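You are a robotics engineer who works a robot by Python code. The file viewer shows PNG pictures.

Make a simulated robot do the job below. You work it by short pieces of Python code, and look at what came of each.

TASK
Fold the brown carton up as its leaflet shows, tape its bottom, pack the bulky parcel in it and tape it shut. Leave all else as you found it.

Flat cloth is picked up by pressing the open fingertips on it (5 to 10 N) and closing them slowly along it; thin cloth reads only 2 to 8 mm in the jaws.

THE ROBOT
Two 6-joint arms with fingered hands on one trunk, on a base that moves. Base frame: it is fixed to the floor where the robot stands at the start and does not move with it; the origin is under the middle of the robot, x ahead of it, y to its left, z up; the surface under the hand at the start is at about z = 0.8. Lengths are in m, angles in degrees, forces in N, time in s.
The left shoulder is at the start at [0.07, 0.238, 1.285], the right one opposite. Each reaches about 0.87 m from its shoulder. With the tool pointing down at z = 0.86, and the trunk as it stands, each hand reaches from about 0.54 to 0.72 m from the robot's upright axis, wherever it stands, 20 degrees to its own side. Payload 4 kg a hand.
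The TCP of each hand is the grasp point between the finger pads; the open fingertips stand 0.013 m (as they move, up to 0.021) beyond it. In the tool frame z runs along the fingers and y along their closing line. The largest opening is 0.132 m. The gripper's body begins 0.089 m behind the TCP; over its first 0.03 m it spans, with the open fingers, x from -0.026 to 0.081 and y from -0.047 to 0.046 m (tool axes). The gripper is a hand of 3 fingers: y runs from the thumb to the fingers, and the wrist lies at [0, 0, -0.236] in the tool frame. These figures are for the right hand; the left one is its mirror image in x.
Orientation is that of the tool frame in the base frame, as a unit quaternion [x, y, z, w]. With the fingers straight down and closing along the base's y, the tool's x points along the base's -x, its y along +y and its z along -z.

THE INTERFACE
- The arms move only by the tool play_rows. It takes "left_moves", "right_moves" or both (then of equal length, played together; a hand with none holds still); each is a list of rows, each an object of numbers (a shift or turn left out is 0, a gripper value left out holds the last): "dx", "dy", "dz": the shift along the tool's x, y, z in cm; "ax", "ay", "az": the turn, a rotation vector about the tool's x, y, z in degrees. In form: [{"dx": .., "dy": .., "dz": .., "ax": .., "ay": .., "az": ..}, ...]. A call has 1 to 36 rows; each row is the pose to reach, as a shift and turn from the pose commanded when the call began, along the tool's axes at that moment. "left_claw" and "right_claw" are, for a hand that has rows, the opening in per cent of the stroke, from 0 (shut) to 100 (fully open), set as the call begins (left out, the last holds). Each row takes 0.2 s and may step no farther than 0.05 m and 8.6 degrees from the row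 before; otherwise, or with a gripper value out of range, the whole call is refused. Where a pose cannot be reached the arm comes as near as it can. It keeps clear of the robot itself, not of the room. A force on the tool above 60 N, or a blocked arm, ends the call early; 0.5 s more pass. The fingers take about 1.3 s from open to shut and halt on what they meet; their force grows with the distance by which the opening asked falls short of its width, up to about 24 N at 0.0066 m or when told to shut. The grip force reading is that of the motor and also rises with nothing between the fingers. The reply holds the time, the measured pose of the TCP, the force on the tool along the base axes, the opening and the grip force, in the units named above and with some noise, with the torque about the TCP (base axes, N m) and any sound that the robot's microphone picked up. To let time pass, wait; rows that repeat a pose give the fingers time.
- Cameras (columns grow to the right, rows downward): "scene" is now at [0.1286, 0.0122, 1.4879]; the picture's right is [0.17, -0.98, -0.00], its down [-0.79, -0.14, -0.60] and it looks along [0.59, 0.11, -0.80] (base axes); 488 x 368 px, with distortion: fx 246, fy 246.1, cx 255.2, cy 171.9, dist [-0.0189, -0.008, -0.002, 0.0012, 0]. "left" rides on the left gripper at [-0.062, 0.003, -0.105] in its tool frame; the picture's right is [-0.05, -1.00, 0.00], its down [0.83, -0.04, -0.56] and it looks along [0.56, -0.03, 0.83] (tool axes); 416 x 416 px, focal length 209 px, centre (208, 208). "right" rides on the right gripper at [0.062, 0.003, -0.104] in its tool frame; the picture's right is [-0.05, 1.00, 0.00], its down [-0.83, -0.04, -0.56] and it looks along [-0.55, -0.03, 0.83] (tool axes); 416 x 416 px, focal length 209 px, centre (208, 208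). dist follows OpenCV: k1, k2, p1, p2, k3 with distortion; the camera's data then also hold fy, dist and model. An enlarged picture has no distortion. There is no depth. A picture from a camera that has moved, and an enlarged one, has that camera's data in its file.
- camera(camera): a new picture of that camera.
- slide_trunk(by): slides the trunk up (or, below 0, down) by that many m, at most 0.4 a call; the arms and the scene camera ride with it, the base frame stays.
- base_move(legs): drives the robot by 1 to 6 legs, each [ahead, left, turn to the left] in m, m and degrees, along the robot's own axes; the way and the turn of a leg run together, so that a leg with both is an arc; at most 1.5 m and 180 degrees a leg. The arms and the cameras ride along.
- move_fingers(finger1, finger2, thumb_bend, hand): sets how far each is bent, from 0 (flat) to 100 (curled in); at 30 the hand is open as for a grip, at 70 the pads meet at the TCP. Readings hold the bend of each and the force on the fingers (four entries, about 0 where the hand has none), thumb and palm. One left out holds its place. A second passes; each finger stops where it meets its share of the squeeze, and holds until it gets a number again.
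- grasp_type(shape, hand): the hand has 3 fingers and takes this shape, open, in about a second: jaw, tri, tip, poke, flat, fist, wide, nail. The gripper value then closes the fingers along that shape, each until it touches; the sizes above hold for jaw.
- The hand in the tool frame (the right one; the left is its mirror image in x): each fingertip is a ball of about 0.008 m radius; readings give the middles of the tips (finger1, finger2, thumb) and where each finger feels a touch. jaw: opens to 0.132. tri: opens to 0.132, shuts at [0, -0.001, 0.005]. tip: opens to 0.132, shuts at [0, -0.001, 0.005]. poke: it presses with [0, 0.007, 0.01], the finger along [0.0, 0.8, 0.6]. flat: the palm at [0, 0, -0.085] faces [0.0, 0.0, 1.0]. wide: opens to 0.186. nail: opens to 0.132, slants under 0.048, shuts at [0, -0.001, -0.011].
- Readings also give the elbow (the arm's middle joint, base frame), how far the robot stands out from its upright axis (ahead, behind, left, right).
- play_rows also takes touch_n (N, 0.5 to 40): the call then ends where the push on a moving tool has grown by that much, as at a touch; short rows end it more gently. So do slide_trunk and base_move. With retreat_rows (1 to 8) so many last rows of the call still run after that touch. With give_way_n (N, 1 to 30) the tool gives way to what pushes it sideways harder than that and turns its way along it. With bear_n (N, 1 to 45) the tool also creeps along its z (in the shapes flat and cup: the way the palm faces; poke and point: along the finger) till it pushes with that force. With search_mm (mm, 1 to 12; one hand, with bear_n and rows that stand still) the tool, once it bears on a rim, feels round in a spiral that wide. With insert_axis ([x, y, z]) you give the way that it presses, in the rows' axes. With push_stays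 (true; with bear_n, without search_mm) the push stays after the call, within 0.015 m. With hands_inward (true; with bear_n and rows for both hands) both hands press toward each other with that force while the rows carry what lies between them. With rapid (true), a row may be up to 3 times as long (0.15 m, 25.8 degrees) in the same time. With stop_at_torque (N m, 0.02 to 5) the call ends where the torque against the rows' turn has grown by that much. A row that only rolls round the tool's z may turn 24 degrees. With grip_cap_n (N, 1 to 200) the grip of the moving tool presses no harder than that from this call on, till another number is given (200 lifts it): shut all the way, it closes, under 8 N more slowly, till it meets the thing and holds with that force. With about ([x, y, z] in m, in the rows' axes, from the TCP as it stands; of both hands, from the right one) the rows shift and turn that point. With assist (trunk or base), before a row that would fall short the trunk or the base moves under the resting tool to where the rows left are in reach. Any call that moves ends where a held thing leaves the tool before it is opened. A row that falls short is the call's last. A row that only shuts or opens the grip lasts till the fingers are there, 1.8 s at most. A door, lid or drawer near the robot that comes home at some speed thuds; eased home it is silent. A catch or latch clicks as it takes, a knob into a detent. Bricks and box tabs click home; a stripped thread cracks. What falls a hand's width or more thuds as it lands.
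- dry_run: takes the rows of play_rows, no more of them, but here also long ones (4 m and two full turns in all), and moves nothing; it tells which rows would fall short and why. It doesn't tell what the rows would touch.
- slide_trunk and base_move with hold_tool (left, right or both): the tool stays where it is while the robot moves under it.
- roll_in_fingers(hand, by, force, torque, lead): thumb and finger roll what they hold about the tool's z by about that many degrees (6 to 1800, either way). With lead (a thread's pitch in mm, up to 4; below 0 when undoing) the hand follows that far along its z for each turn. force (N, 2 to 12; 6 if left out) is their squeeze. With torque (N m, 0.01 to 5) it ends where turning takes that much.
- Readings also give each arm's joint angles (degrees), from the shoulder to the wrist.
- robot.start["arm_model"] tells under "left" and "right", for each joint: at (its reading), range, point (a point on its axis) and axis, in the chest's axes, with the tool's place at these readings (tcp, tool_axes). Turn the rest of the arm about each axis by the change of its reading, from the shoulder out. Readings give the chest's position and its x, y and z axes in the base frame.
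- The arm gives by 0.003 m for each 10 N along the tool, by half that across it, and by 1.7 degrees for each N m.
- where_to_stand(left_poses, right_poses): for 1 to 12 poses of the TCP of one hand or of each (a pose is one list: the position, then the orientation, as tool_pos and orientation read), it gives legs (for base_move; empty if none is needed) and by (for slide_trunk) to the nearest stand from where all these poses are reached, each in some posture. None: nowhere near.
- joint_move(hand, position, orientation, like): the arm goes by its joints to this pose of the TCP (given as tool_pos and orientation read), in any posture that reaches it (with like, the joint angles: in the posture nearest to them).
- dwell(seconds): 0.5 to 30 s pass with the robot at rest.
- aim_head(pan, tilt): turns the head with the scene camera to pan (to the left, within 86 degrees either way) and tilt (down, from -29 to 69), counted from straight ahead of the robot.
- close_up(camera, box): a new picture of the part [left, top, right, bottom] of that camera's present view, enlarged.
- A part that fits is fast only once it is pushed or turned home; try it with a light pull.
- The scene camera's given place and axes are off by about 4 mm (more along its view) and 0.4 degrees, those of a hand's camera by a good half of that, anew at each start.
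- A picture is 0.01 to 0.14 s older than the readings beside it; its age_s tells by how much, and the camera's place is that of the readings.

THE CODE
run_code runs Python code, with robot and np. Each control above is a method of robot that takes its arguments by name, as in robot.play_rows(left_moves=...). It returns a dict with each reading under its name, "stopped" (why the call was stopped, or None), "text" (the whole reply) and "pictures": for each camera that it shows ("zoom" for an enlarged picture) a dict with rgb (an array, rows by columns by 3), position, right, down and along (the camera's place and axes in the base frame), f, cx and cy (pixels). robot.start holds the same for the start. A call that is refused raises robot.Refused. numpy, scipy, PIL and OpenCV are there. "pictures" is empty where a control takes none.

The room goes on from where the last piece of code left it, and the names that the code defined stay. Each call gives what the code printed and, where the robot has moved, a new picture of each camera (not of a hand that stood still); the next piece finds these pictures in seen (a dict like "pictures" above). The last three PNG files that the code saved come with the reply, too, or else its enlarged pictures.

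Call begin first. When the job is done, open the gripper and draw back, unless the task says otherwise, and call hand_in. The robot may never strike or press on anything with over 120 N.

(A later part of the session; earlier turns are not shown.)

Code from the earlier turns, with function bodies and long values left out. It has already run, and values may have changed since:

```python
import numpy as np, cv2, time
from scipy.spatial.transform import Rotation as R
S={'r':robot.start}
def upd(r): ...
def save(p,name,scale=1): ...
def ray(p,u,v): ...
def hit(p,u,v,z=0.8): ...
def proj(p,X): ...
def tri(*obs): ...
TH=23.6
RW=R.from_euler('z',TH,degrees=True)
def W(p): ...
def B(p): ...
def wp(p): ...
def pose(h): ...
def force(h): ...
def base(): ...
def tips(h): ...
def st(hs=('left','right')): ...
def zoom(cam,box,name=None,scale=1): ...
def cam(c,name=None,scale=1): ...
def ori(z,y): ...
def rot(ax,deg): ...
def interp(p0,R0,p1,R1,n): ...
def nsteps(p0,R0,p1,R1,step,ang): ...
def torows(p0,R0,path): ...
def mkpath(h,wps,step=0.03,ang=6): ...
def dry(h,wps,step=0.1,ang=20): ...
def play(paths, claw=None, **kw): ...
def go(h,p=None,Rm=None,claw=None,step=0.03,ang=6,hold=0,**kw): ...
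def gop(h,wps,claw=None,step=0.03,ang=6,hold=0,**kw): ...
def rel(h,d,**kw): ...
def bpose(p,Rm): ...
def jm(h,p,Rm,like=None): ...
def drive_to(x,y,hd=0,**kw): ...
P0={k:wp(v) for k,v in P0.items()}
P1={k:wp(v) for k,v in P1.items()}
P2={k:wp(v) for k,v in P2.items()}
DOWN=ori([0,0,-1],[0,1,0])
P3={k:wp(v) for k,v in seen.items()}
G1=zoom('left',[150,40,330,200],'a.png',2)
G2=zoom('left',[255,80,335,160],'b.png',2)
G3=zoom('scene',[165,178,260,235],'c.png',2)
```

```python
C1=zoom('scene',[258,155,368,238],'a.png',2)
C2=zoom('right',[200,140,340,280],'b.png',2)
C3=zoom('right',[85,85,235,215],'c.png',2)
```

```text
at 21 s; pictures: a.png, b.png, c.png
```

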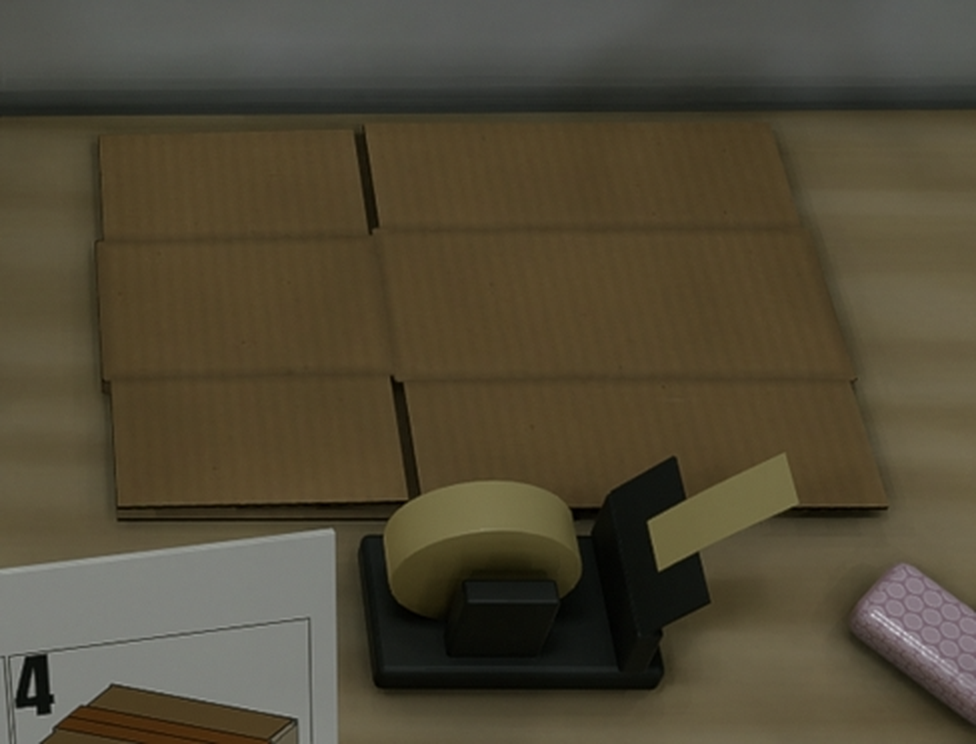

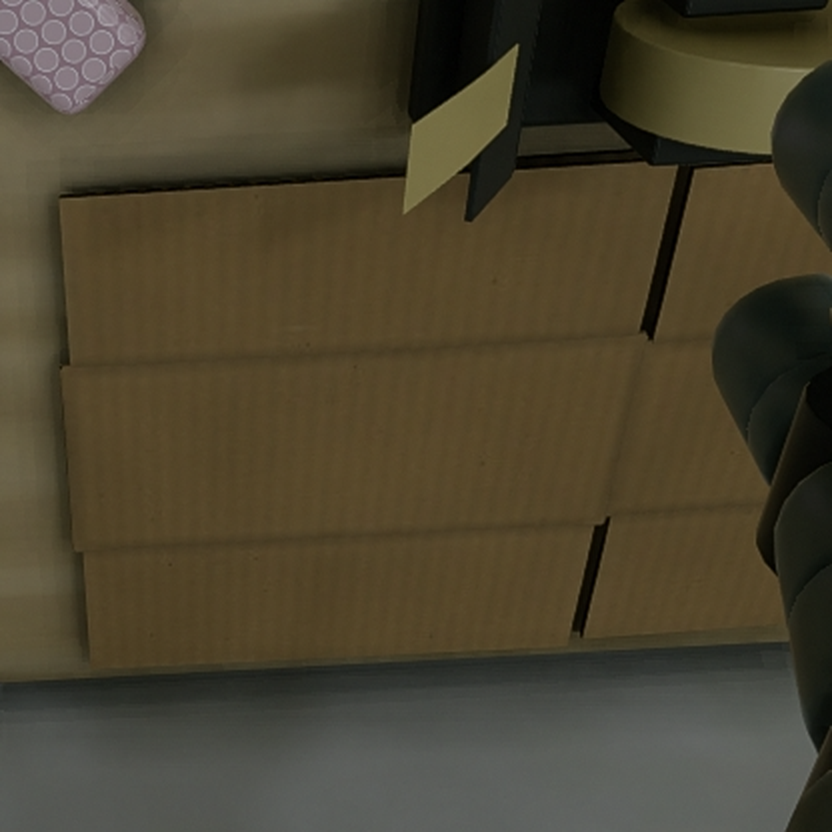

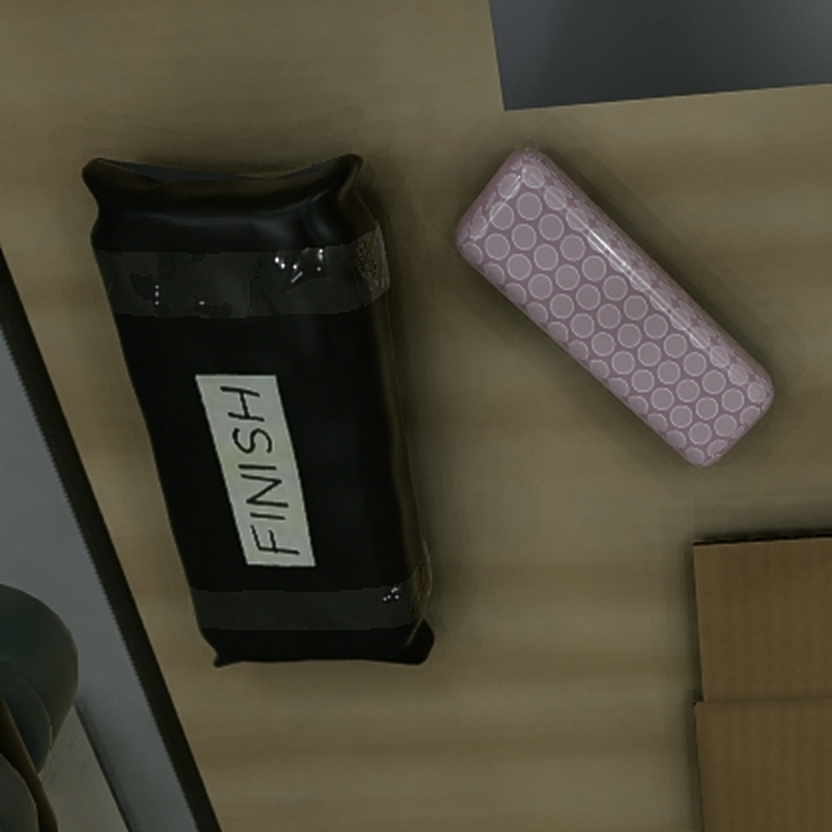

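```python
def T(*o): 
    X,e=tri(*[(p,u/2,v/2) for p,u,v in o]); return np.round(X,4).tolist(),e
def H(p,u,v,z=0.8): return np.round(hit(p,u/2,v/2,z),4).tolist()
print('front right',T((C1,888,506),(C2,60,198)))
print('crease f right',T((C1,857,380),(C2,62,367)))
print('crease b right',T((C1,808,228),(C2,76,551)))
print('back right',T((C1,769,123),(C2,90,668)))
print('slot f end',T((C1,403,381),(C2,643,333)))
print('slot b end',T((C1,379,229),(C2,595,525)))
print('slot back',T((C1,364,126),(C2,572,632)))
for nm,uv in dict(fl=(117,503),flb=(117,520),cfl=(103,381),cbl=(96,241),bl=(100,136),slotf=(407,499)).items(): print(nm,H(C1,*uv,0.805))
for nm,uv in dict(a=(85,160),b=(360,155),c=(215,665),d=(432,660)).items(): print('parcel',nm,H(C3,*uv,0.83))
for uv in [(336,248),(384,249),(402,313),(350,314)]: print('mat',hit(P3['scene'],*uv))
for uv in [(375,686),(660,686),(362,540)]: print('disp',H(C1,*uv))
print('disp top',T((C1,785,453),(C2,404,214)),T((C1,675,457),(C2,467,221)))
print('gun hub',T((G1,521,380),(G3,570,326)),'roller',T((G1,745,540),(G3,842,458)),'blade',T((G2,565,552),(G3,813,404)))
```

```text
front right ([0.6146, -0.2181, 0.8201], [0.0012, 0.0012])
crease f right ([0.6807, -0.2204, 0.824], [0.0015, 0.0015])
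crease b right ([0.7684, -0.2187, 0.827], [0.0012, 0.0012])
back right ([0.8359, -0.2153, 0.8277], [0.0009, 0.0009])
slot f end ([0.6797, -0.0064, 0.8239], [0.0001, 0.0001])
slot b end ([0.7708, -0.0065, 0.8234], [0.0004, 0.0004])
slot back ([0.8327, -0.0056, 0.8256], [0.0023, 0.0023])
fl [0.6256, 0.1298, 0.805]
flb [0.6167, 0.1302, 0.805]
cfl [0.6929, 0.1335, 0.805]
cbl [0.7776, 0.1335, 0.805]
bl [0.8471, 0.1286, 0.805]
slotf [0.627, -0.0043, 0.805]
parcel a [0.4756, -0.3944, 0.83]
parcel b [0.4788, -0.3115, 0.83]
parcel c [0.6509, -0.4043, 0.83]
parcel d [0.6534, -0.3205, 0.83]
mat [ 0.47144001 -0.10341155  0.8       ]
mat [ 0.46531756 -0.28105859  0.8       ]
mat [ 0.25271478 -0.26972253  0.8       ]
mat [ 0.25327793 -0.10268138  0.8       ]
disp [0.5363, 0.0209, 0.8]
disp [0.5356, -0.1037, 0.8]
disp [0.6085, 0.018, 0.8]
disp top ([0.5742, -0.1303, 0.9303], [0.0006, 0.0006]) ([0.5967, -0.1005, 0.891], [0.0006, 0.0006])
gun hub ([0.6368, 0.3335, 0.859], [0.0007, 0.0007]) roller ([0.5794, 0.2272, 0.858], [0.0002, 0.0002]) blade ([0.6042, 0.2384, 0.8557], [0.0002, 0.0002])
at 21 s; pictures: none, as the robot has not moved
```

```python
from scipy.optimize import least_squares
AM=robot.start['arm_model']
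IDX=[0,1,3,4,5,6]
def rotm(a,t):
    K=np.array([[0,-a[2],a[1]],[a[2],0,-a[0]],[-a[1],a[0],0]]);return np.eye(3)+np.sin(t)*K+(1-np.cos(t))*K@K
AMn={h:dict(at=np.array(AM[h]['at']),pt=np.array(AM[h]['point']),ax=np.array([np.array(a)/(np.linalg.norm(a) or 1) for a in AM[h]['axis']]),tcp=np.array(AM[h]['tcp']),M=R.from_matrix(np.array(AM[h]['tool_axes']).T).as_matrix(),rg=np.array(AM[h]['range'])) for h in AM}
def fkc(h,q):
    m=AMn[h];Rm=np.eye(3);t=np.zeros(3);pts=[];axs=[]
    for i in IDX:
        pts.append(Rm@m['pt'][i]+t);axs.append(Rm@m['ax'][i])
        Ri=rotm(m['ax'][i],np.radians(q[i]-m['at'][i]));ti=m['pt'][i]-Ri@m['pt'][i]
        t=Rm@ti+t;Rm=Rm@Ri
    return Rm@m['tcp']+t,Rm@m['M'],np.array(pts),np.array(axs)
def chest(b=None):
    # b=(x,y,heading,chestz) in the table frame
    if b is None:
        r=S['r'];return W(r['chest position']),RW.inv().as_matrix()@np.array(r['chest axes']).T
    return np.array([b[0],b[1],b[3]]),rotm([0,0,1],np.radians(b[2]))
def fk(h,q,b=None):
    c,Mc=chest(b);p,M,pts,_=fkc(h,q);return c+Mc@p,R.from_matrix(Mc@M),c+pts@Mc.T
def ik1(h,pc,Mc,q0,it=60):
    q=np.array(q0,float);rg=AMn[h]['rg']
    for k in range(it):
        p,M,pts,axs=fkc(h,q)
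        e=np.r_[pc-p,0.25*R.from_matrix(Mc@M.T).as_rotvec()]
        if np.linalg.norm(e)<2e-4: break
        J=np.vstack([np.cross(axs,p-pts).T,0.25*axs.T])
        dq=J.T@np.linalg.solve(J@J.T+1e-4*np.eye(6),e)
        dq*=min(1,0.4/np.abs(dq).max())
        q[IDX]+=np.degrees(dq); q=np.clip(q,rg[:,0],rg[:,1])
    return q,np.linalg.norm(e)
def margin(h,q):
    rg=AMn[h]['rg'];return np.min(np.minimum(q-rg[:,0],rg[:,1]-q)[IDX])
def ik(h,p,Rm,b=None,q0=None):
    c,Mc=chest(b);pc=Mc.T@(np.array(p,float)-c);M=Mc.T@Rm.as_matrix()
    if q0 is not None:
        return ik1(h,pc,M,q0)
    sols=[]
    for r5,p6 in [(0,-70),(0,70),(150,70),(-150,70),(90,70),(-90,70),(90,-70),(-90,-70),(150,-70),(-150,-70)]:
        for r7 in (-110,0,110):
            q,e=ik1(h,pc,M,[40,25,0,70,r5,p6,r7],40)
            if e<1e-3 and not any(np.abs(q-s).max()<3 for s in sols): sols.append(q)
    return sorted(sols,key=lambda q:-margin(h,q))
def jq(h): return np.array(S['r'][h+'_joint angles'])
for h in ('left','right'):
    p,Rm,pts=fk(h,jq(h));print(p,pose(h)[0],np.degrees((Rm*pose(h)[1].inv()).magnitude()));print(np.round(pts,3))
    t0=time.time();print(np.round(ik(h,*pose(h)),0),time.time()-t0)
print(np.round(fkc('left',[0,0,0,0,0,0,0])[2],3),fkc('left',[0,0,0,0,0,0,0])[:2])
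print(np.round(fkc('right',[0,0,0,0,0,0,0])[2],3),fkc('right',[0,0,0,0,0,0,0])[:2])
```

```text
[0.63205412 0.43209002 1.16100468] [0.63576922 0.43211099 1.1586    ] 0.12075071562368885
[[0.048 0.365 1.474]
 [0.049 0.435 1.474]
 [0.327 0.434 1.312]
 [0.432 0.433 1.32 ]
 [0.632 0.432 1.397]
 [0.632 0.432 1.342]]
[[  55.   -0.    0.   55.   -0. -110.   90.]] 0.4483790397644043
[ 0.49465503 -0.21792857  1.11555255] [ 0.49743639 -0.21797938  1.1135    ] 0.2153637217299121
[[ 0.047  0.03   1.473]
 [ 0.047 -0.04   1.473]
 [ 0.198 -0.199  1.238]
 [ 0.3   -0.216  1.258]
 [ 0.493 -0.218  1.352]
 [ 0.493 -0.218  1.297]]
[[  27.   29.    0.   88.   29. -115.  -91.]
 [  27.   29.    0.   88. -151.  115.   89.]] 0.5485289096832275
[[ 0.066  0.169  0.001]
 [ 0.066  0.238  0.001]
 [ 0.097  0.238 -0.32 ]
 [ 0.067  0.238 -0.421]
 [ 0.068  0.238 -0.636]
 [ 0.068  0.238 -0.691]] (array([ 0.0686281 ,  0.23788882, -0.8719243 ]), array([[ 7.43883093e-05,  9.99994687e-01,  3.25875045e-03],
       [ 9.99999817e-01, -7.24326583e-05, -6.00236870e-04],
       [-5.99997641e-04,  3.25879450e-03, -9.99994510e-01]]))
[[ 0.066 -0.167  0.001]
 [ 0.066 -0.237  0.001]
 [ 0.097 -0.237 -0.32 ]
 [ 0.067 -0.237 -0.421]
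 [ 0.068 -0.237 -0.635]
 [ 0.068 -0.237 -0.69 ]] (array([ 0.06878795, -0.23721943, -0.87156029]), array([[ 1.20456059e-04,  9.99993946e-01,  3.47755005e-03],
       [ 9.99999924e-01, -1.19166158e-04, -3.71127222e-04],
       [-3.70710569e-04,  3.47759449e-03, -9.99993884e-01]]))
at 21 s; pictures: none, as the robot has not moved
```

```python
def rect(p,c,half,z,res=800,name=None,grid=0.01):
    # top view of plane z round c=(X,Y): up is +X, left is +Y
    g=np.linspace(half,-half,res);XX,YY=np.meshgrid(c[0]+g,c[1]+g,indexing='ij')
    uv=proj(p,np.stack([XX.ravel(),YY.ravel(),np.full(XX.size,z)],1)).reshape(res,res,2).astype(np.float32)
    im=cv2.remap(np.ascontiguousarray(p['rgb']),uv[...,0],uv[...,1],cv2.INTER_CUBIC)
    im=bright(im)
    if grid:
        for k in range(int(np.ceil((c[0]-half)/grid)),int(np.floor((c[0]+half)/grid))+1):
            v=int(round((c[0]+half-k*grid)/(2*half)*(res-1)));cv2.line(im,(0,v),(12,v),(255,255,0),1);cv2.putText(im,'%.2f'%(k*grid),(14,v+4),0,0.4,(255,255,0),1)
        for k in range(int(np.ceil((c[1]-half)/grid)),int(np.floor((c[1]+half)/grid))+1):
            u=int(round((c[1]+half-k*grid)/(2*half)*(res-1)));cv2.line(im,(u,0),(u,12),(255,255,0),1);cv2.putText(im,'%.2f'%(k*grid),(u-14,24),0,0.4,(255,255,0),1)
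    if name: save(im,name)
    return im
def bright(im,g=0.7): return (255*(im/255.)**g).astype(np.uint8)
def zoomat(c,X,size,name=None,scale=1.7,g=0.75):
    p=cam(c);uv=proj(p,X)[0];d=np.linalg.norm(np.array(X)-p['position']);hw=size/2/d*p['f'];Hh,Ww=p['rgb'].shape[:2]
    hh=hw*Hh/Ww
    hw=min(hw,Ww/2);hh=min(hh,Hh/2)
    u=np.clip(uv[0],hw,Ww-hw);v=np.clip(uv[1],hh,Hh-hh)
    z=zoom(c,[u-hw,v-hh,u+hw,v+hh]);z['scale']=scale
    if name: save(bright(z['rgb'],g),name,scale)
    return z
print(dry('left',[([0.62,0.26,1.15],DOWN),([0.60,0.24,0.99],DOWN)]))
gop('left',[([0.62,0.26,1.15],DOWN),([0.60,0.24,0.99],DOWN)]);st('left')
G4=zoomat('left',[0.59,0.24,0.85],0.11,'a.png',2)
G5=zoomat('left',[0.61,0.36,0.85],0.36)
rect(G5,(0.61,0.37),0.18,0.855,900,'b.png',0.02);
```

```text
left hand would fall short: row 3, 4 (row 3: the arm would meet the robot's body; short by 0.013 m and 0.0 degrees; another posture of the arm reaches the last pose; with assist the robot looks for a place from which the rows are in reach)
left fingertips at the last pose, as now bent (base frame): [[0.431, 0.532, 0.987], [0.409, 0.523, 0.987], [0.48, 0.391, 0.988]]
t 23.6 stopped None base [-0.023, 0.198, -0.4] chest z 1.473
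  left [0.6055, 0.2511, 1.0699] x [-1.0, 0.0, 0.0] y [0.0, 1.0, 0.0] z [-0.0, 0.0, -1.0] F [0.3, 0.7, -0.5] M [0.03, 0.01, -0.04] gap 0.132 gf 0.1 ff [0.0, 0.1, 0.0, 0.0, 0.0, 0.1] J [49.4, -18.9, 0.0, 46.2, -12.3, -96.9, 103.1]
at 24 s; pictures: scene, left, a.png, b.png
```

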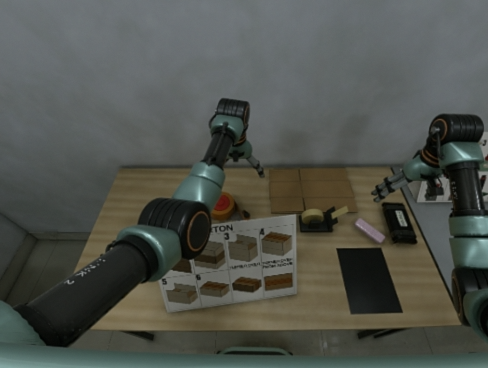

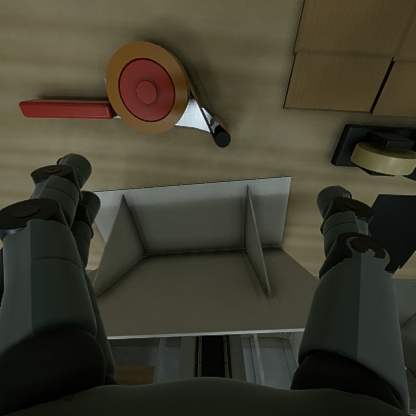

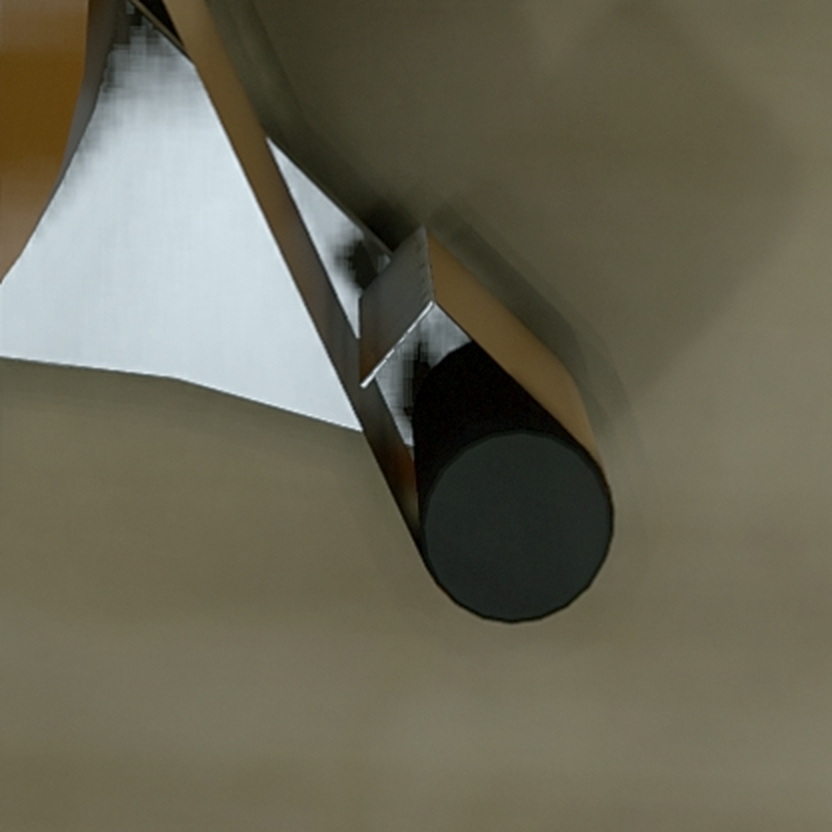

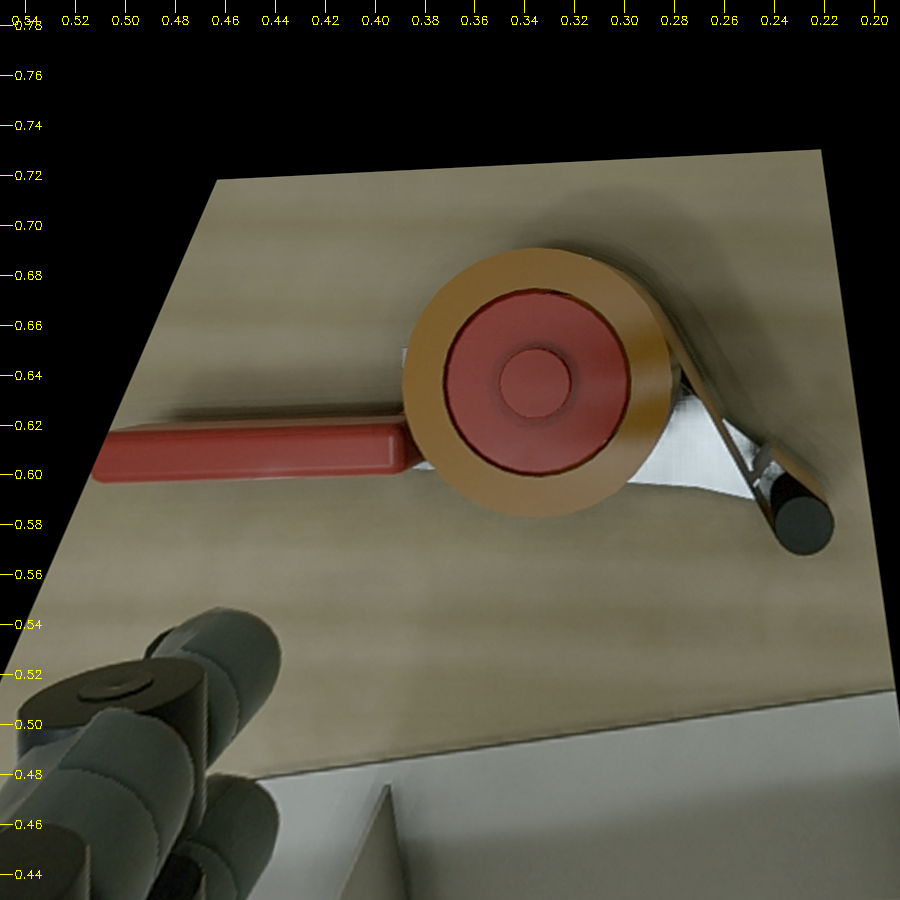

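```python
def ok(h,wps,verbose=True):
    t=dry(h,wps,0.05,12)
    good=t.startswith('every row')
    if not good and verbose: print('DRY',t.split('\n')[0])
    return good
def sgo(h,wps,**kw):
    if ok(h,wps): return gop(h,wps,**kw)
    raise RuntimeError('out of reach')
sgo('left',[([0.62,0.40,1.15],DOWN)])
M1=zoomat('right',[0.44,-0.2,0.8],0.3,'a.png',1.6)
Rr=ori([0.3,1,-0.3],[0,0,1])
for y in ([0,0,1],[0,0,-1]):
    Rr=ori([0.0,1,-0.2],y);print(Rr.as_matrix()[:,0],np.round(ik('right',[0.55,0.05,1.25],Rr)))
```

```text
[-1.  0.  0.] [[ 34.  18.   0.  70. -84.  99. 104.]
 [ 34.  18.   0.  70.  96. -99. -76.]]
[1. 0. 0.] [[ 34.  18.   0.  70. -84.  99. -76.]
 [ 34.  18.   0.  70.  96. -99. 104.]]
at 26 s; pictures: scene, left, a.png
```

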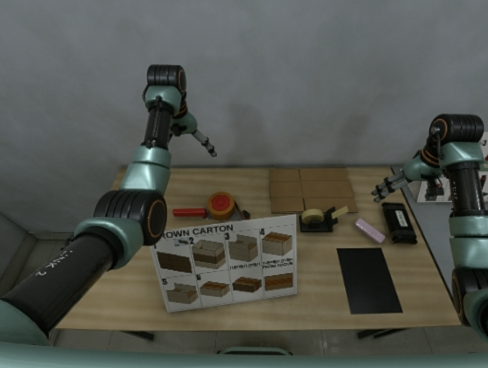

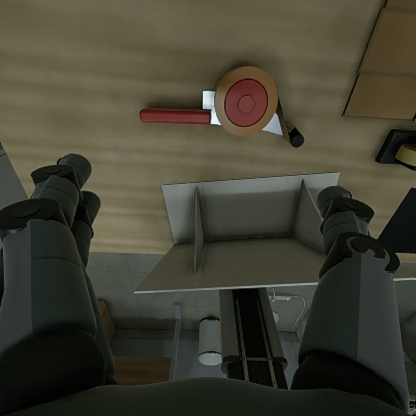

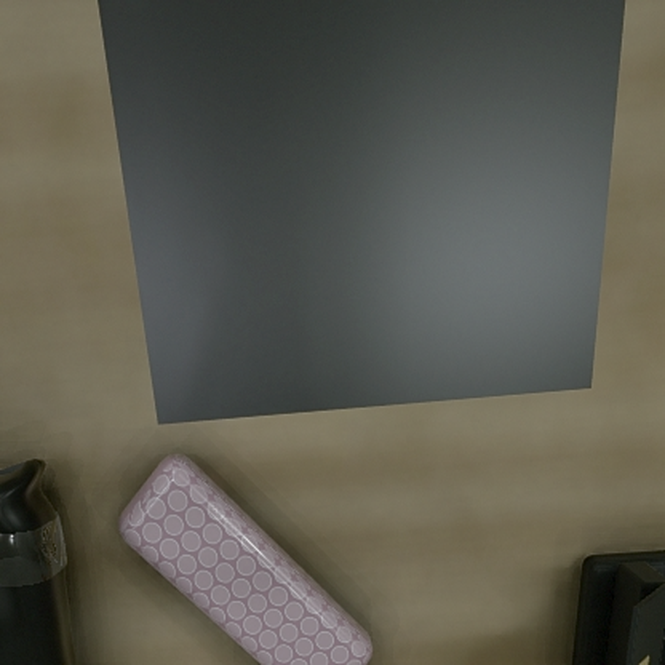

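```python
Rr=ori([-0.1,1,-0.25],[0,0,-1])
print(np.round(ik('right',[0.55,0.0,1.25],Rr)))
jm('right',[0.55,0.0,1.25],Rr,like=[34,25,0,70,-84,99,-76]);st()
Q1=cam('right');save(bright(Q1['rgb']),'a.png',2)
```

```text
[[  42.   21.    0.   58.  -85.  109.  -83.]
 [  42.   21.    0.   58.   95. -109.   97.]]
t 30.3 stopped None base [-0.023, 0.198, -0.4] chest z 1.4742
  left [0.6225, 0.4, 1.1501] x [-1.0, -0.01, 0.0] y [-0.01, 1.0, 0.0] z [-0.0, 0.0, -1.0] F [0.1, -0.1, 0.1] M [0.03, 0.04, -0.01] gap 0.132 gf 0.0 ff [0.1, 0.0, 0.0, 0.0, 0.0, 0.0] J [51.3, -3.9, 0.0, 60.8, -2.6, -112.0, 92.6]
  right [0.5505, 0.0017, 1.2497] x [0.99, 0.1, 0.0] y [0.02, -0.24, -0.97] z [-0.1, 0.97, -0.24] F [0.6, 0.5, -0.3] M [-0.0, 0.02, -0.01] gap 0.1319 gf 0.1 ff [0.1, 0.1, 0.0, 0.0, 0.1, 0.0] J [41.1, 21.7, 0.0, 59.9, -84.1, 109.2, -81.6]
at 30 s; pictures: scene, right, a.png
```

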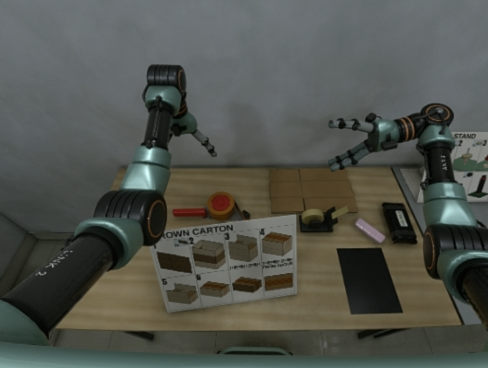

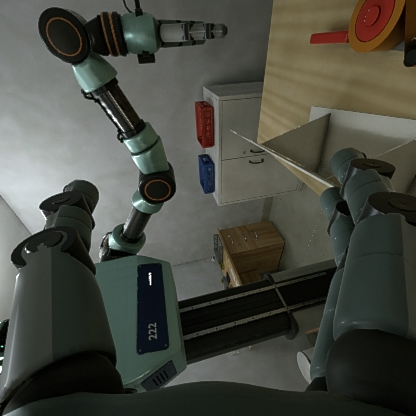

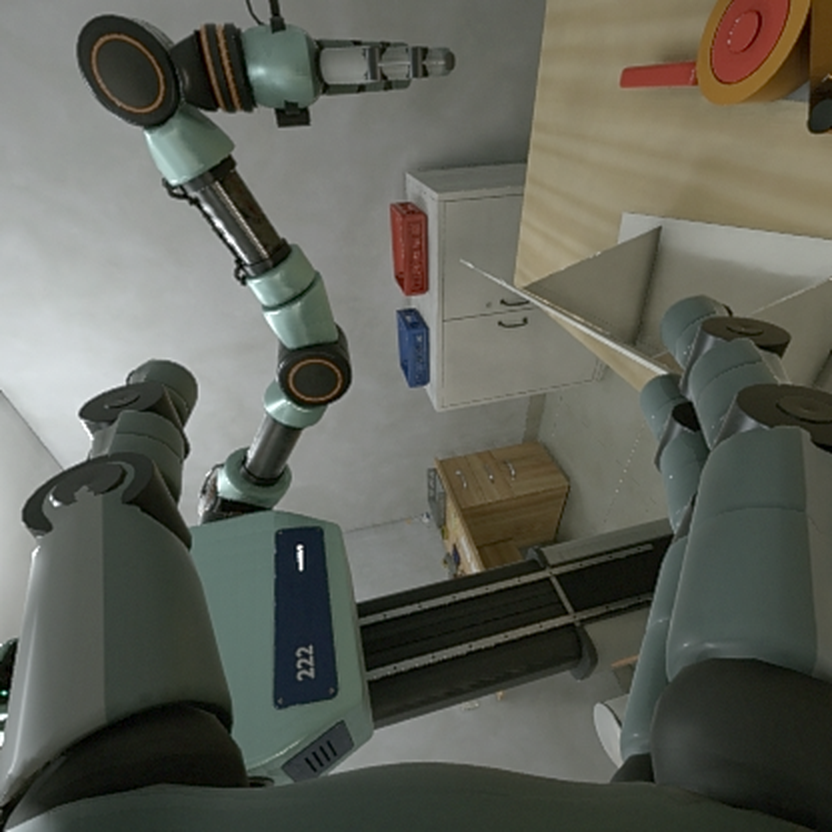

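```python
def hitp(p,u,v,ax,val):
    o,d=ray(p,u,v);return o+d*(val-o[ax])/d[ax]
b=base()
for nm,uv in dict(chestbot=(355,610),plate=(305,615),colfront=(470,615),colfront2=(620,585)).items():
    print(nm,hitp(Q1,uv[0]/2,uv[1]/2,1,b[1])-[b[0],0,0])
for nm,uv in dict(wristc=(128,70),wristtop=(78,60),wristbot=(180,80),wristback=(135,127),wristfr=(120,15),body1=(280,25),body2=(280,108),bump=(292,126),bodyend=(320,70),tip=(455,62),fb=(350,40),fb2=(350,93)).items():
    print(nm,hitp(Q1,uv[0]/2,uv[1]/2,1,0.40 if not nm.startswith('wristc') else 0.35)-pose('left')[0])
print('leaflet top left',tri((Q1,461/2,261/2),(P3['scene'],147,229)), 'top right',tri((P2['scene'],356,164),(P3['scene'],295,215)))
print('table back',hit(P3['scene'],250,167),hit(P3['scene'],125,167),hit(P3['scene'],390,166),'front',hit(P3['scene'],250,328))
```

```text
chestbot [0.06722016 0.19841085 1.29953196]
plate [0.08804388 0.19841085 1.36419197]
colfront [-0.04480002  0.19841085  1.12331913]
colfront2 [-0.08937046  0.19841085  0.8307188 ]
wristc [ 0.00507351 -0.05003296  0.23024498]
wristtop [ 1.27519804e-02 -3.29608063e-05  2.76345415e-01]
wristbot [-1.71791878e-03 -3.29608063e-05  2.04628379e-01]
wristback [-3.28431585e-02 -3.29608063e-05  2.53042462e-01]
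wristfr [ 3.87839219e-02 -3.29608063e-05  2.34124939e-01]
body1 [ 3.20735635e-02 -3.29608063e-05  1.13459098e-01]
body2 [-2.39918604e-02 -3.29608063e-05  1.26077412e-01]
bump [-3.80638329e-02 -3.29608063e-05  1.18146033e-01]
bodyend [ 2.13104633e-03 -3.29608063e-05  8.50407484e-02]
tip [ 5.04842308e-03 -3.29608063e-05 -4.26719737e-02]
fb [ 2.18937284e-02 -3.29608063e-05  5.54234224e-02]
fb2 [-1.50821671e-02 -3.29608063e-05  6.00463887e-02]
leaflet top left (array([0.41154811, 0.48728318, 1.06594269]), [0.0067, 0.0067]) top right (array([0.46332939, 0.07938225, 1.05615989]), [0.003, 0.003])
table back [0.87031338 0.21889853 0.8       ] [0.87315741 0.81482451 0.8       ] [ 0.87190559 -0.44646189  0.8       ] front [0.2176868 0.213488  0.8      ]
at 30 s; pictures: none, as the robot has not moved
```

```python
Rr=ori([0.2,0.3,-1],[0,-1,0])
jm('right',[0.55,-0.1,1.15],ori([0.3,0,-1],[0,1,0]),like=[34,25,0,70,-20,-90,-90]);st()
drive_to(-0.35,-0.1,0)
r=upd(robot.slide_trunk(by=-0.25))
r=upd(robot.aim_head(pan=0,tilt=55)); st()
Q2=cam('scene');save(bright(Q2['rgb']),'a.png',2)
```

```text
t 37.0 stopped None base [-0.023, 0.199, -0.4] chest z 1.4742
  left [0.6224, 0.4003, 1.15] x [-1.0, -0.01, 0.0] y [-0.01, 1.0, 0.0] z [-0.0, 0.0, -1.0] F [-0.2, -0.1, -0.3] M [-0.0, -0.01, -0.02] gap 0.132 gf 0.1 ff [0.1, 0.1, 0.1, 0.1, 0.1, 0.0] J [51.4, -3.9, 0.0, 60.7, -2.6, -111.9, 92.6]
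  right [0.5484, -0.1002, 1.1495] x [-0.96, 0.0, -0.29] y [0.0, 1.0, 0.0] z [0.29, 0.0, -0.96] F [-0.4, 0.5, 0.6] M [-0.01, -0.02, -0.01] gap 0.132 gf 0.1 ff [0.1, 0.0, 0.0, 0.1, 0.1, 0.0] J [26.6, 12.0, 0.0, 101.8, 12.9, -111.2, -87.6]
t 45.2 stopped None base [-0.351, -0.095, -0.2] chest z 1.2268
  left [0.294, 0.105, 0.8997] x [-1.0, -0.01, -0.0] y [-0.01, 1.0, -0.0] z [0.0, -0.0, -1.0] F [0.3, 0.3, 0.2] M [0.01, 0.01, -0.01] gap 0.132 gf 0.1 ff [0.0, 0.1, 0.0, 0.0, 0.0, 0.0] J [51.2, -3.8, 0.0, 60.5, -2.3, -111.3, 92.6]
  right [0.2223, -0.3937, 0.9] x [-0.96, 0.0, -0.29] y [0.0, 1.0, 0.0] z [0.29, 0.0, -0.96] F [-0.1, -0.2, -0.2] M [-0.02, 0.01, -0.01] gap 0.132 gf 0.0 ff [0.1, 0.0, 0.1, 0.0, 0.0, 0.0] J [26.5, 11.9, 0.0, 101.4, 12.7, -110.6, -87.7]
at 45 s; pictures: scene, right, left, a.png
```

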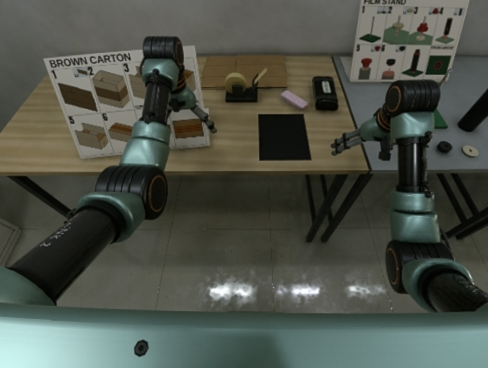

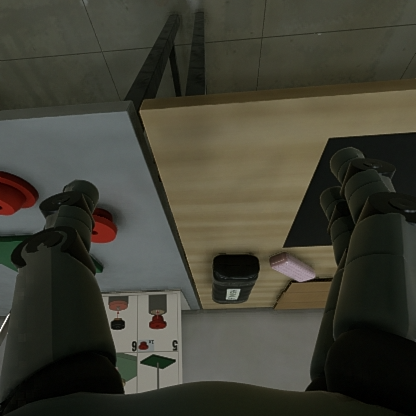

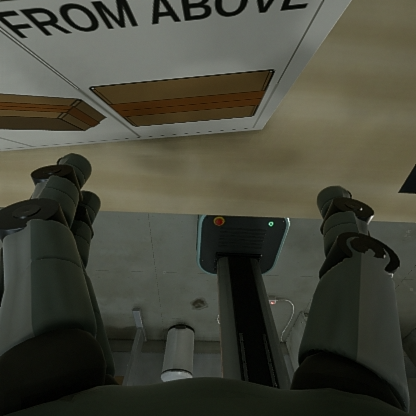

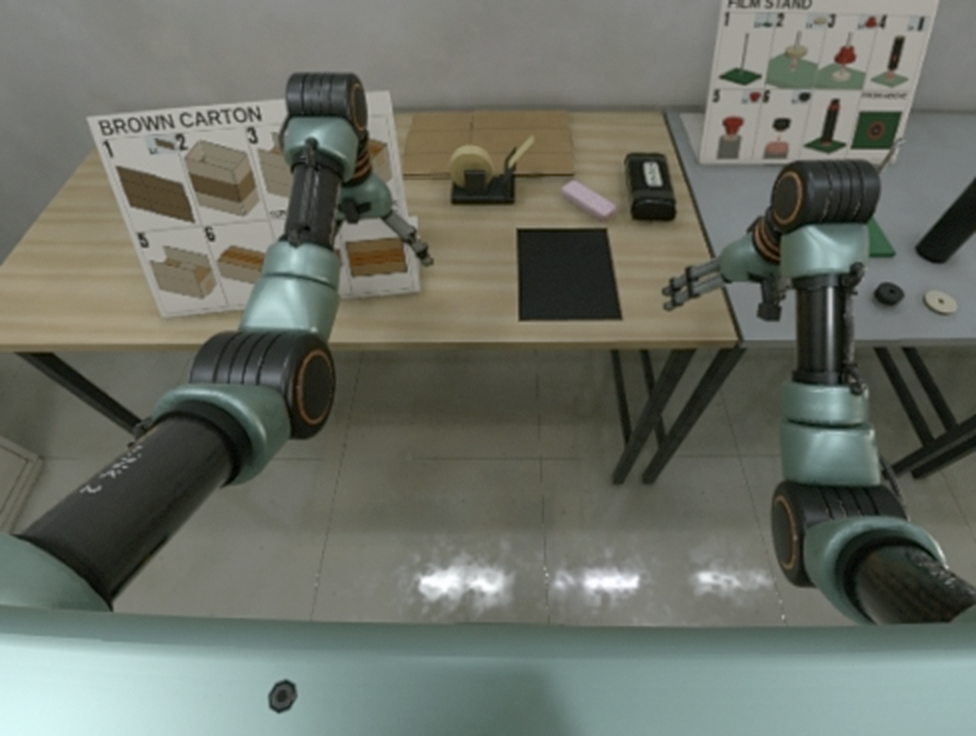

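```python
P4={k:wp(v) for k,v in seen.items()}
r=upd(robot.slide_trunk(by=0.25))
print('leg',hit(Q2,620/2,483/2,0),hit(Q2,650/2,483/2,0))
for uv in [(198,262),(208,272),(275,270),(291,222),(200,222)]: print('base',hit(P4['left'],*uv,0.2)-[-0.351,-0.095,0])
print('leaflet', tri((Q2,88/2,117/2),(P3['scene'],147,229)),tri((Q2,388/2,92/2),(P3['scene'],295,215)),hit(Q2,162/2,317/2),hit(Q2,418/2,291/2))
print('back of leaflet',hit(P3['left'],177,188),hit(P3['left'],351,176))
print('mat',hit(Q2,517/2,229/2),hit(Q2,621/2,319/2))
print('film leaflet',hit(Q2,700/2,162/2),hit(Q2,900/2,162/2))
print('table z by corner',tri((Q2,738/2,343/2),(P4['right'],141,103)),tri((Q2,607/2,229/2),(P4['right'],283,247)),tri((P3['scene'],384,249),(P4['right'],283,247)))
print('red discs',hit(P0['scene'],400,211,0.82),hit(P0['scene'],432,225,0.82),'rod',tri((P0['scene'],453,141),(P1['right'],178,272)))
```

```text
leg [ 0.26270026 -0.42127233  0.        ] [ 0.26208515 -0.51012833  0.        ]
base [-0.19079617  0.20766181  0.2       ]
base [-0.27174305  0.14725185  0.2       ]
base [-0.23416813 -0.23744213  0.2       ]
base [ 0.11362112 -0.23397409  0.2       ]
base [0.08991422 0.20629341 0.2       ]
leaflet (array([0.42370265, 0.49848287, 1.05390883]), [0.0006, 0.0006]) (array([0.46723386, 0.07892904, 1.0567992 ]), [0.0026, 0.0026]) [0.26396922 0.47236503 0.8       ] [0.31793869 0.05738126 0.8       ]
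back of leaflet [0.44289659 0.50030385 0.8       ] [0.49719177 0.07881545 0.8       ]
mat [ 0.46816199 -0.11036531  0.8       ] [ 0.25745719 -0.27523644  0.8       ]
film leaflet [ 0.67122862 -0.49585569  0.8       ] [ 0.67597759 -0.92765257  0.8       ]
table z by corner (array([ 0.2052969 , -0.44737702,  0.80668292]), [0.0006, 0.0006]) (array([ 0.45962138, -0.2748514 ,  0.8069589 ]), [0.0002, 0.0002]) (array([ 0.46113959, -0.27554756,  0.80733748]), [0.0016, 0.0016])
red discs [ 0.36175464 -0.55116042  0.82      ] [ 0.29727858 -0.61756449  0.82      ] rod (array([ 0.45966314, -0.69503836,  0.99166504]), [0.0001, 0.0001])
at 49 s; pictures: scene, right, left
```

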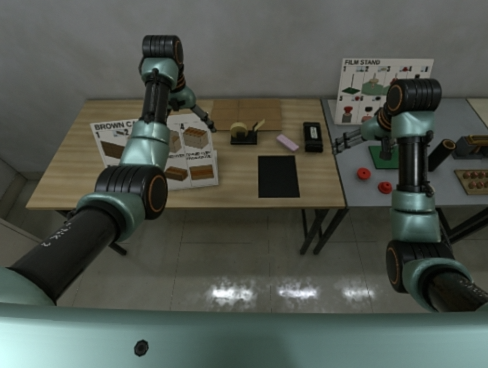

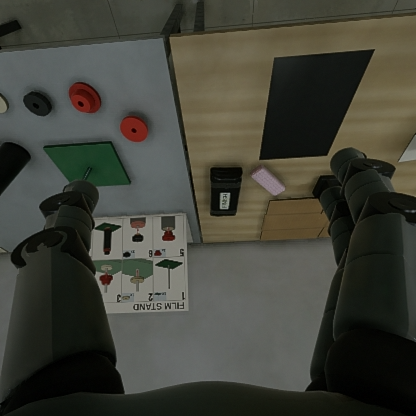

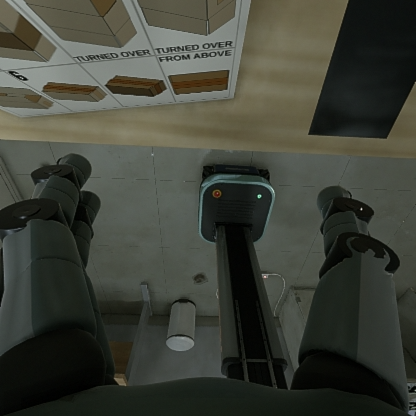

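```python
from scipy.spatial import cKDTree
ZT=0.807
def quad(a,b,c,d,s=0.008):
    a,b,c,d=map(np.array,(a,b,c,d));n=int(max(np.linalg.norm(b-a),np.linalg.norm(c-d))/s)+2;m=int(max(np.linalg.norm(d-a),np.linalg.norm(c-b))/s)+2
    u,v=np.meshgrid(np.linspace(0,1,n),np.linspace(0,1,m));u=u.ravel()[:,None];v=v.ravel()[:,None]
    return (a*(1-u)+b*u)*(1-v)+(d*(1-u)+c*u)*v
def boxpts(lo,hi,s=0.008):
    x0,y0,z0=lo;x1,y1,z1=hi
    return np.vstack([quad((x0,y0,z1),(x1,y0,z1),(x1,y1,z1),(x0,y1,z1),s),quad((x0,y0,z0),(x1,y0,z0),(x1,y0,z1),(x0,y0,z1),s),quad((x0,y1,z0),(x1,y1,z0),(x1,y1,z1),(x0,y1,z1),s),quad((x0,y0,z0),(x0,y1,z0),(x0,y1,z1),(x0,y0,z1),s),quad((x1,y0,z0),(x1,y1,z0),(x1,y1,z1),(x1,y0,z1),s)])
OB={}
def setob(n,pts): OB[n]=cKDTree(pts)
setob('leaflet',np.vstack([quad((0.26,0.472,ZT),(0.314,0.057,ZT),(0.467,0.079,1.058),(0.42,0.499,1.058)),quad((0.26,0.472,ZT),(0.314,0.057,ZT),(0.497,0.079,ZT),(0.443,0.50,ZT)),quad((0.49,0.15,ZT),(0.31,0.13,ZT),(0.42,0.145,0.98),(0.42,0.145,0.98)),quad((0.455,0.42,ZT),(0.275,0.40,ZT),(0.385,0.415,0.98),(0.385,0.415,0.98))]))
setob('disp',np.vstack([boxpts((0.53,-0.104,ZT),(0.605,0.021,0.895)),boxpts((0.55,-0.135,0.88),(0.585,-0.08,0.932))]))
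setob('case',quad((0.485,-0.285,0.84),(0.512,-0.305,0.84),(0.585,-0.21,0.84),(0.558,-0.19,0.84)))
setob('parcel',boxpts((0.475,-0.405,ZT),(0.655,-0.312,0.86)))
setob('gun',np.vstack([boxpts((0.583,0.28,ZT),(0.692,0.39,0.862)),boxpts((0.595,0.39,ZT),(0.62,0.52,0.85)),boxpts((0.566,0.215,ZT),(0.62,0.28,0.86))]))
setob('film',np.vstack([quad((0.665,-0.49,ZT),(0.665,-0.93,ZT),(0.82,-0.93,1.07),(0.82,-0.49,1.07)),boxpts((0.45,-0.705,ZT),(0.47,-0.685,1.0)),boxpts((0.27,-0.75,ZT),(0.53,-0.52,0.84))]))
def handsph(h,tp=None):
    sg=1 if h=='right' else -1
    tp=np.array(S['r'][h+'_fingertips']) if tp is None else np.array(tp)
    L=[]
    for t in tp:
        sy=1 if abs(t[0])>0.005 else -1
        bs=np.array([t[0],0.028*sy,-0.085]);mid=(bs+t)/2+np.array([0,sy*max(0,0.03-0.25*abs(t[1]))*0.6,0])
        for k in np.linspace(0,1,4): L.append([*(t+(mid-t)*k),0.008+0.005*k])
        for k in np.linspace(0.33,1,3): L.append([*(mid+(bs-mid)*k),0.014])
    for y in (-0.018,0.018):
        for z in (-0.11,-0.13): L.append([0,y,z,0.03])
    L+=[[0.062*sg,0,-0.112,0.022],[-0.03*sg,0,-0.12,0.014],[0,0,-0.16,0.037],[0,0,-0.19,0.037]]
    return np.array(L)
def armsph(h,q,b=None,tp=None,extra=None):
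    p,Rm,pts=fk(h,q,b);hs=handsph(h,tp)
    if extra is not None: hs=np.vstack([hs,extra])
    L=[np.c_[p+Rm.apply(hs[:,:3]),hs[:,3]]]
    sh,el,f0,wr=pts[1],pts[2],pts[3],pts[4]
    L.append([[*wr,0.058],[*el,0.068]]+[[*(f0+(wr-f0)*k),0.043] for k in np.linspace(0,0.8,5)]+[[*((f0+el)/2),0.05]]+[[*(sh+(el-sh)*k),0.055] for k in np.linspace(0.2,0.8,4)])
    return np.vstack(L)
def clear(sp,skip=()):
    d={}
    for n,t in OB.items():
        if n not in skip: d[n]=float((t.query(sp[:,:3])[0]-sp[:,3]).min())
    d['wall']=float((0.885-sp[:,0]-sp[:,3]).min())
    m=(sp[:,0]>0.205-sp[:,3])&(sp[:,1]<0.83+sp[:,3])
    d['table']=float((sp[m,2]-sp[m,3]-ZT).min()) if m.any() else 1
    return d
def chk(h,path,b=None,q0=None,tp=None,extra=None,skip=(),other=True,thr=0.03):
    q=jq(h) if q0 is None else np.array(q0,float);best={};emax=0;mm=999
    o='left' if h=='right' else 'right';osp=armsph(o,jq(o)) if (other and b is None) else None
    for p,Rm in path:
        q,e=ik(h,p,Rm,b,q);emax=max(emax,e);mm=min(mm,margin(h,q))
        sp=armsph(h,q,b,tp,extra);d=clear(sp,skip)
        if osp is not None: d['other']=float((np.linalg.norm(sp[:,None,:3]-osp[None,:,:3],axis=2)-sp[:,3:4]-osp[None,:,3]).min())
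        for k,v in d.items(): best[k]=min(best.get(k,9),v)
    return dict(err=round(emax,4),marg=round(mm,1),q=np.round(q).tolist(),near={k:round(v,3) for k,v in best.items() if v<thr})
def sgo(h,wps,minc=0.008,skip=(),extra=None,force_=False,**kw):
    c=chk(h,mkpath(h,wps,0.02,8),skip=skip,extra=extra)
    bad=any(v<minc for k,v in c['near'].items() if k not in skip)
    if not force_ and (bad or not ok(h,wps)): print(c); raise RuntimeError('not safe / reachable')
    if c['near']: print('near',c['near'])
    return gop(h,wps,**kw)
def chkbase(x,y,hd=0,z=None):
    b0=base();z0=S['r']['chest position'][2];z=z0 if z is None else z;best={}
    for k in np.linspace(0,1,25):
        b=(b0[0]+(x-b0[0])*k,b0[1]+(y-b0[1])*k,b0[2]+(hd-b0[2])*k,z0+(z-z0)*k)
        for h in ('left','right'):
            for n,v in clear(armsph(h,jq(h),b)).items(): best[h+':'+n]=min(best.get(h+':'+n,9),v)
    return {k:round(v,3) for k,v in best.items() if v<0.05}
print(chkbase(0.1,-0.08))
drive_to(0.1,-0.08,0);st()
```

```text
{}
t 52.6 stopped None base [0.096, -0.08, -0.3] chest z 1.4717
  left [0.7427, 0.1196, 1.1491] x [-1.0, -0.0, -0.0] y [-0.0, 1.0, -0.0] z [0.0, -0.0, -1.0] F [0.1, -0.0, -0.3] M [-0.01, 0.0, -0.05] gap 0.132 gf 0.0 ff [0.0, 0.0, 0.1, 0.0, 0.0, 0.1] J [51.2, -3.8, 0.0, 61.1, -2.3, -112.0, 92.6]
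  right [0.6703, -0.381, 1.1488] x [-0.96, 0.0, -0.29] y [0.0, 1.0, 0.0] z [0.29, 0.0, -0.96] F [-0.1, -0.7, -0.2] M [0.03, -0.01, 0.01] gap 0.132 gf 0.1 ff [0.1, 0.0, 0.0, 0.1, 0.0, 0.0] J [26.7, 12.1, 0.0, 101.9, 13.0, -111.3, -87.5]
at 53 s; pictures: scene, right, left
```

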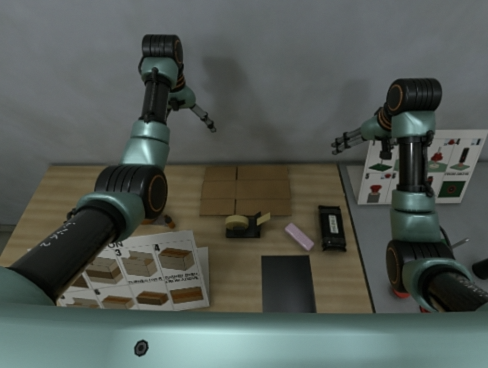

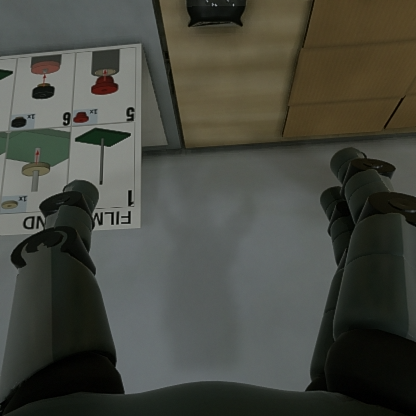

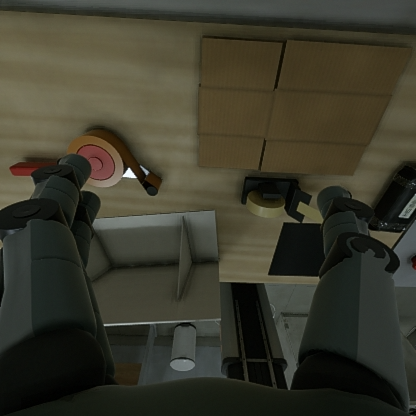

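```python
C4=zoom('left',[190,10,416,200]);save(bright(C4['rgb']),'a.png',2)
C5=zoom('scene',[190,155,300,238]);save(bright(C5['rgb']),'b.png',2)
```

```text
at 53 s; pictures: a.png, b.png
```

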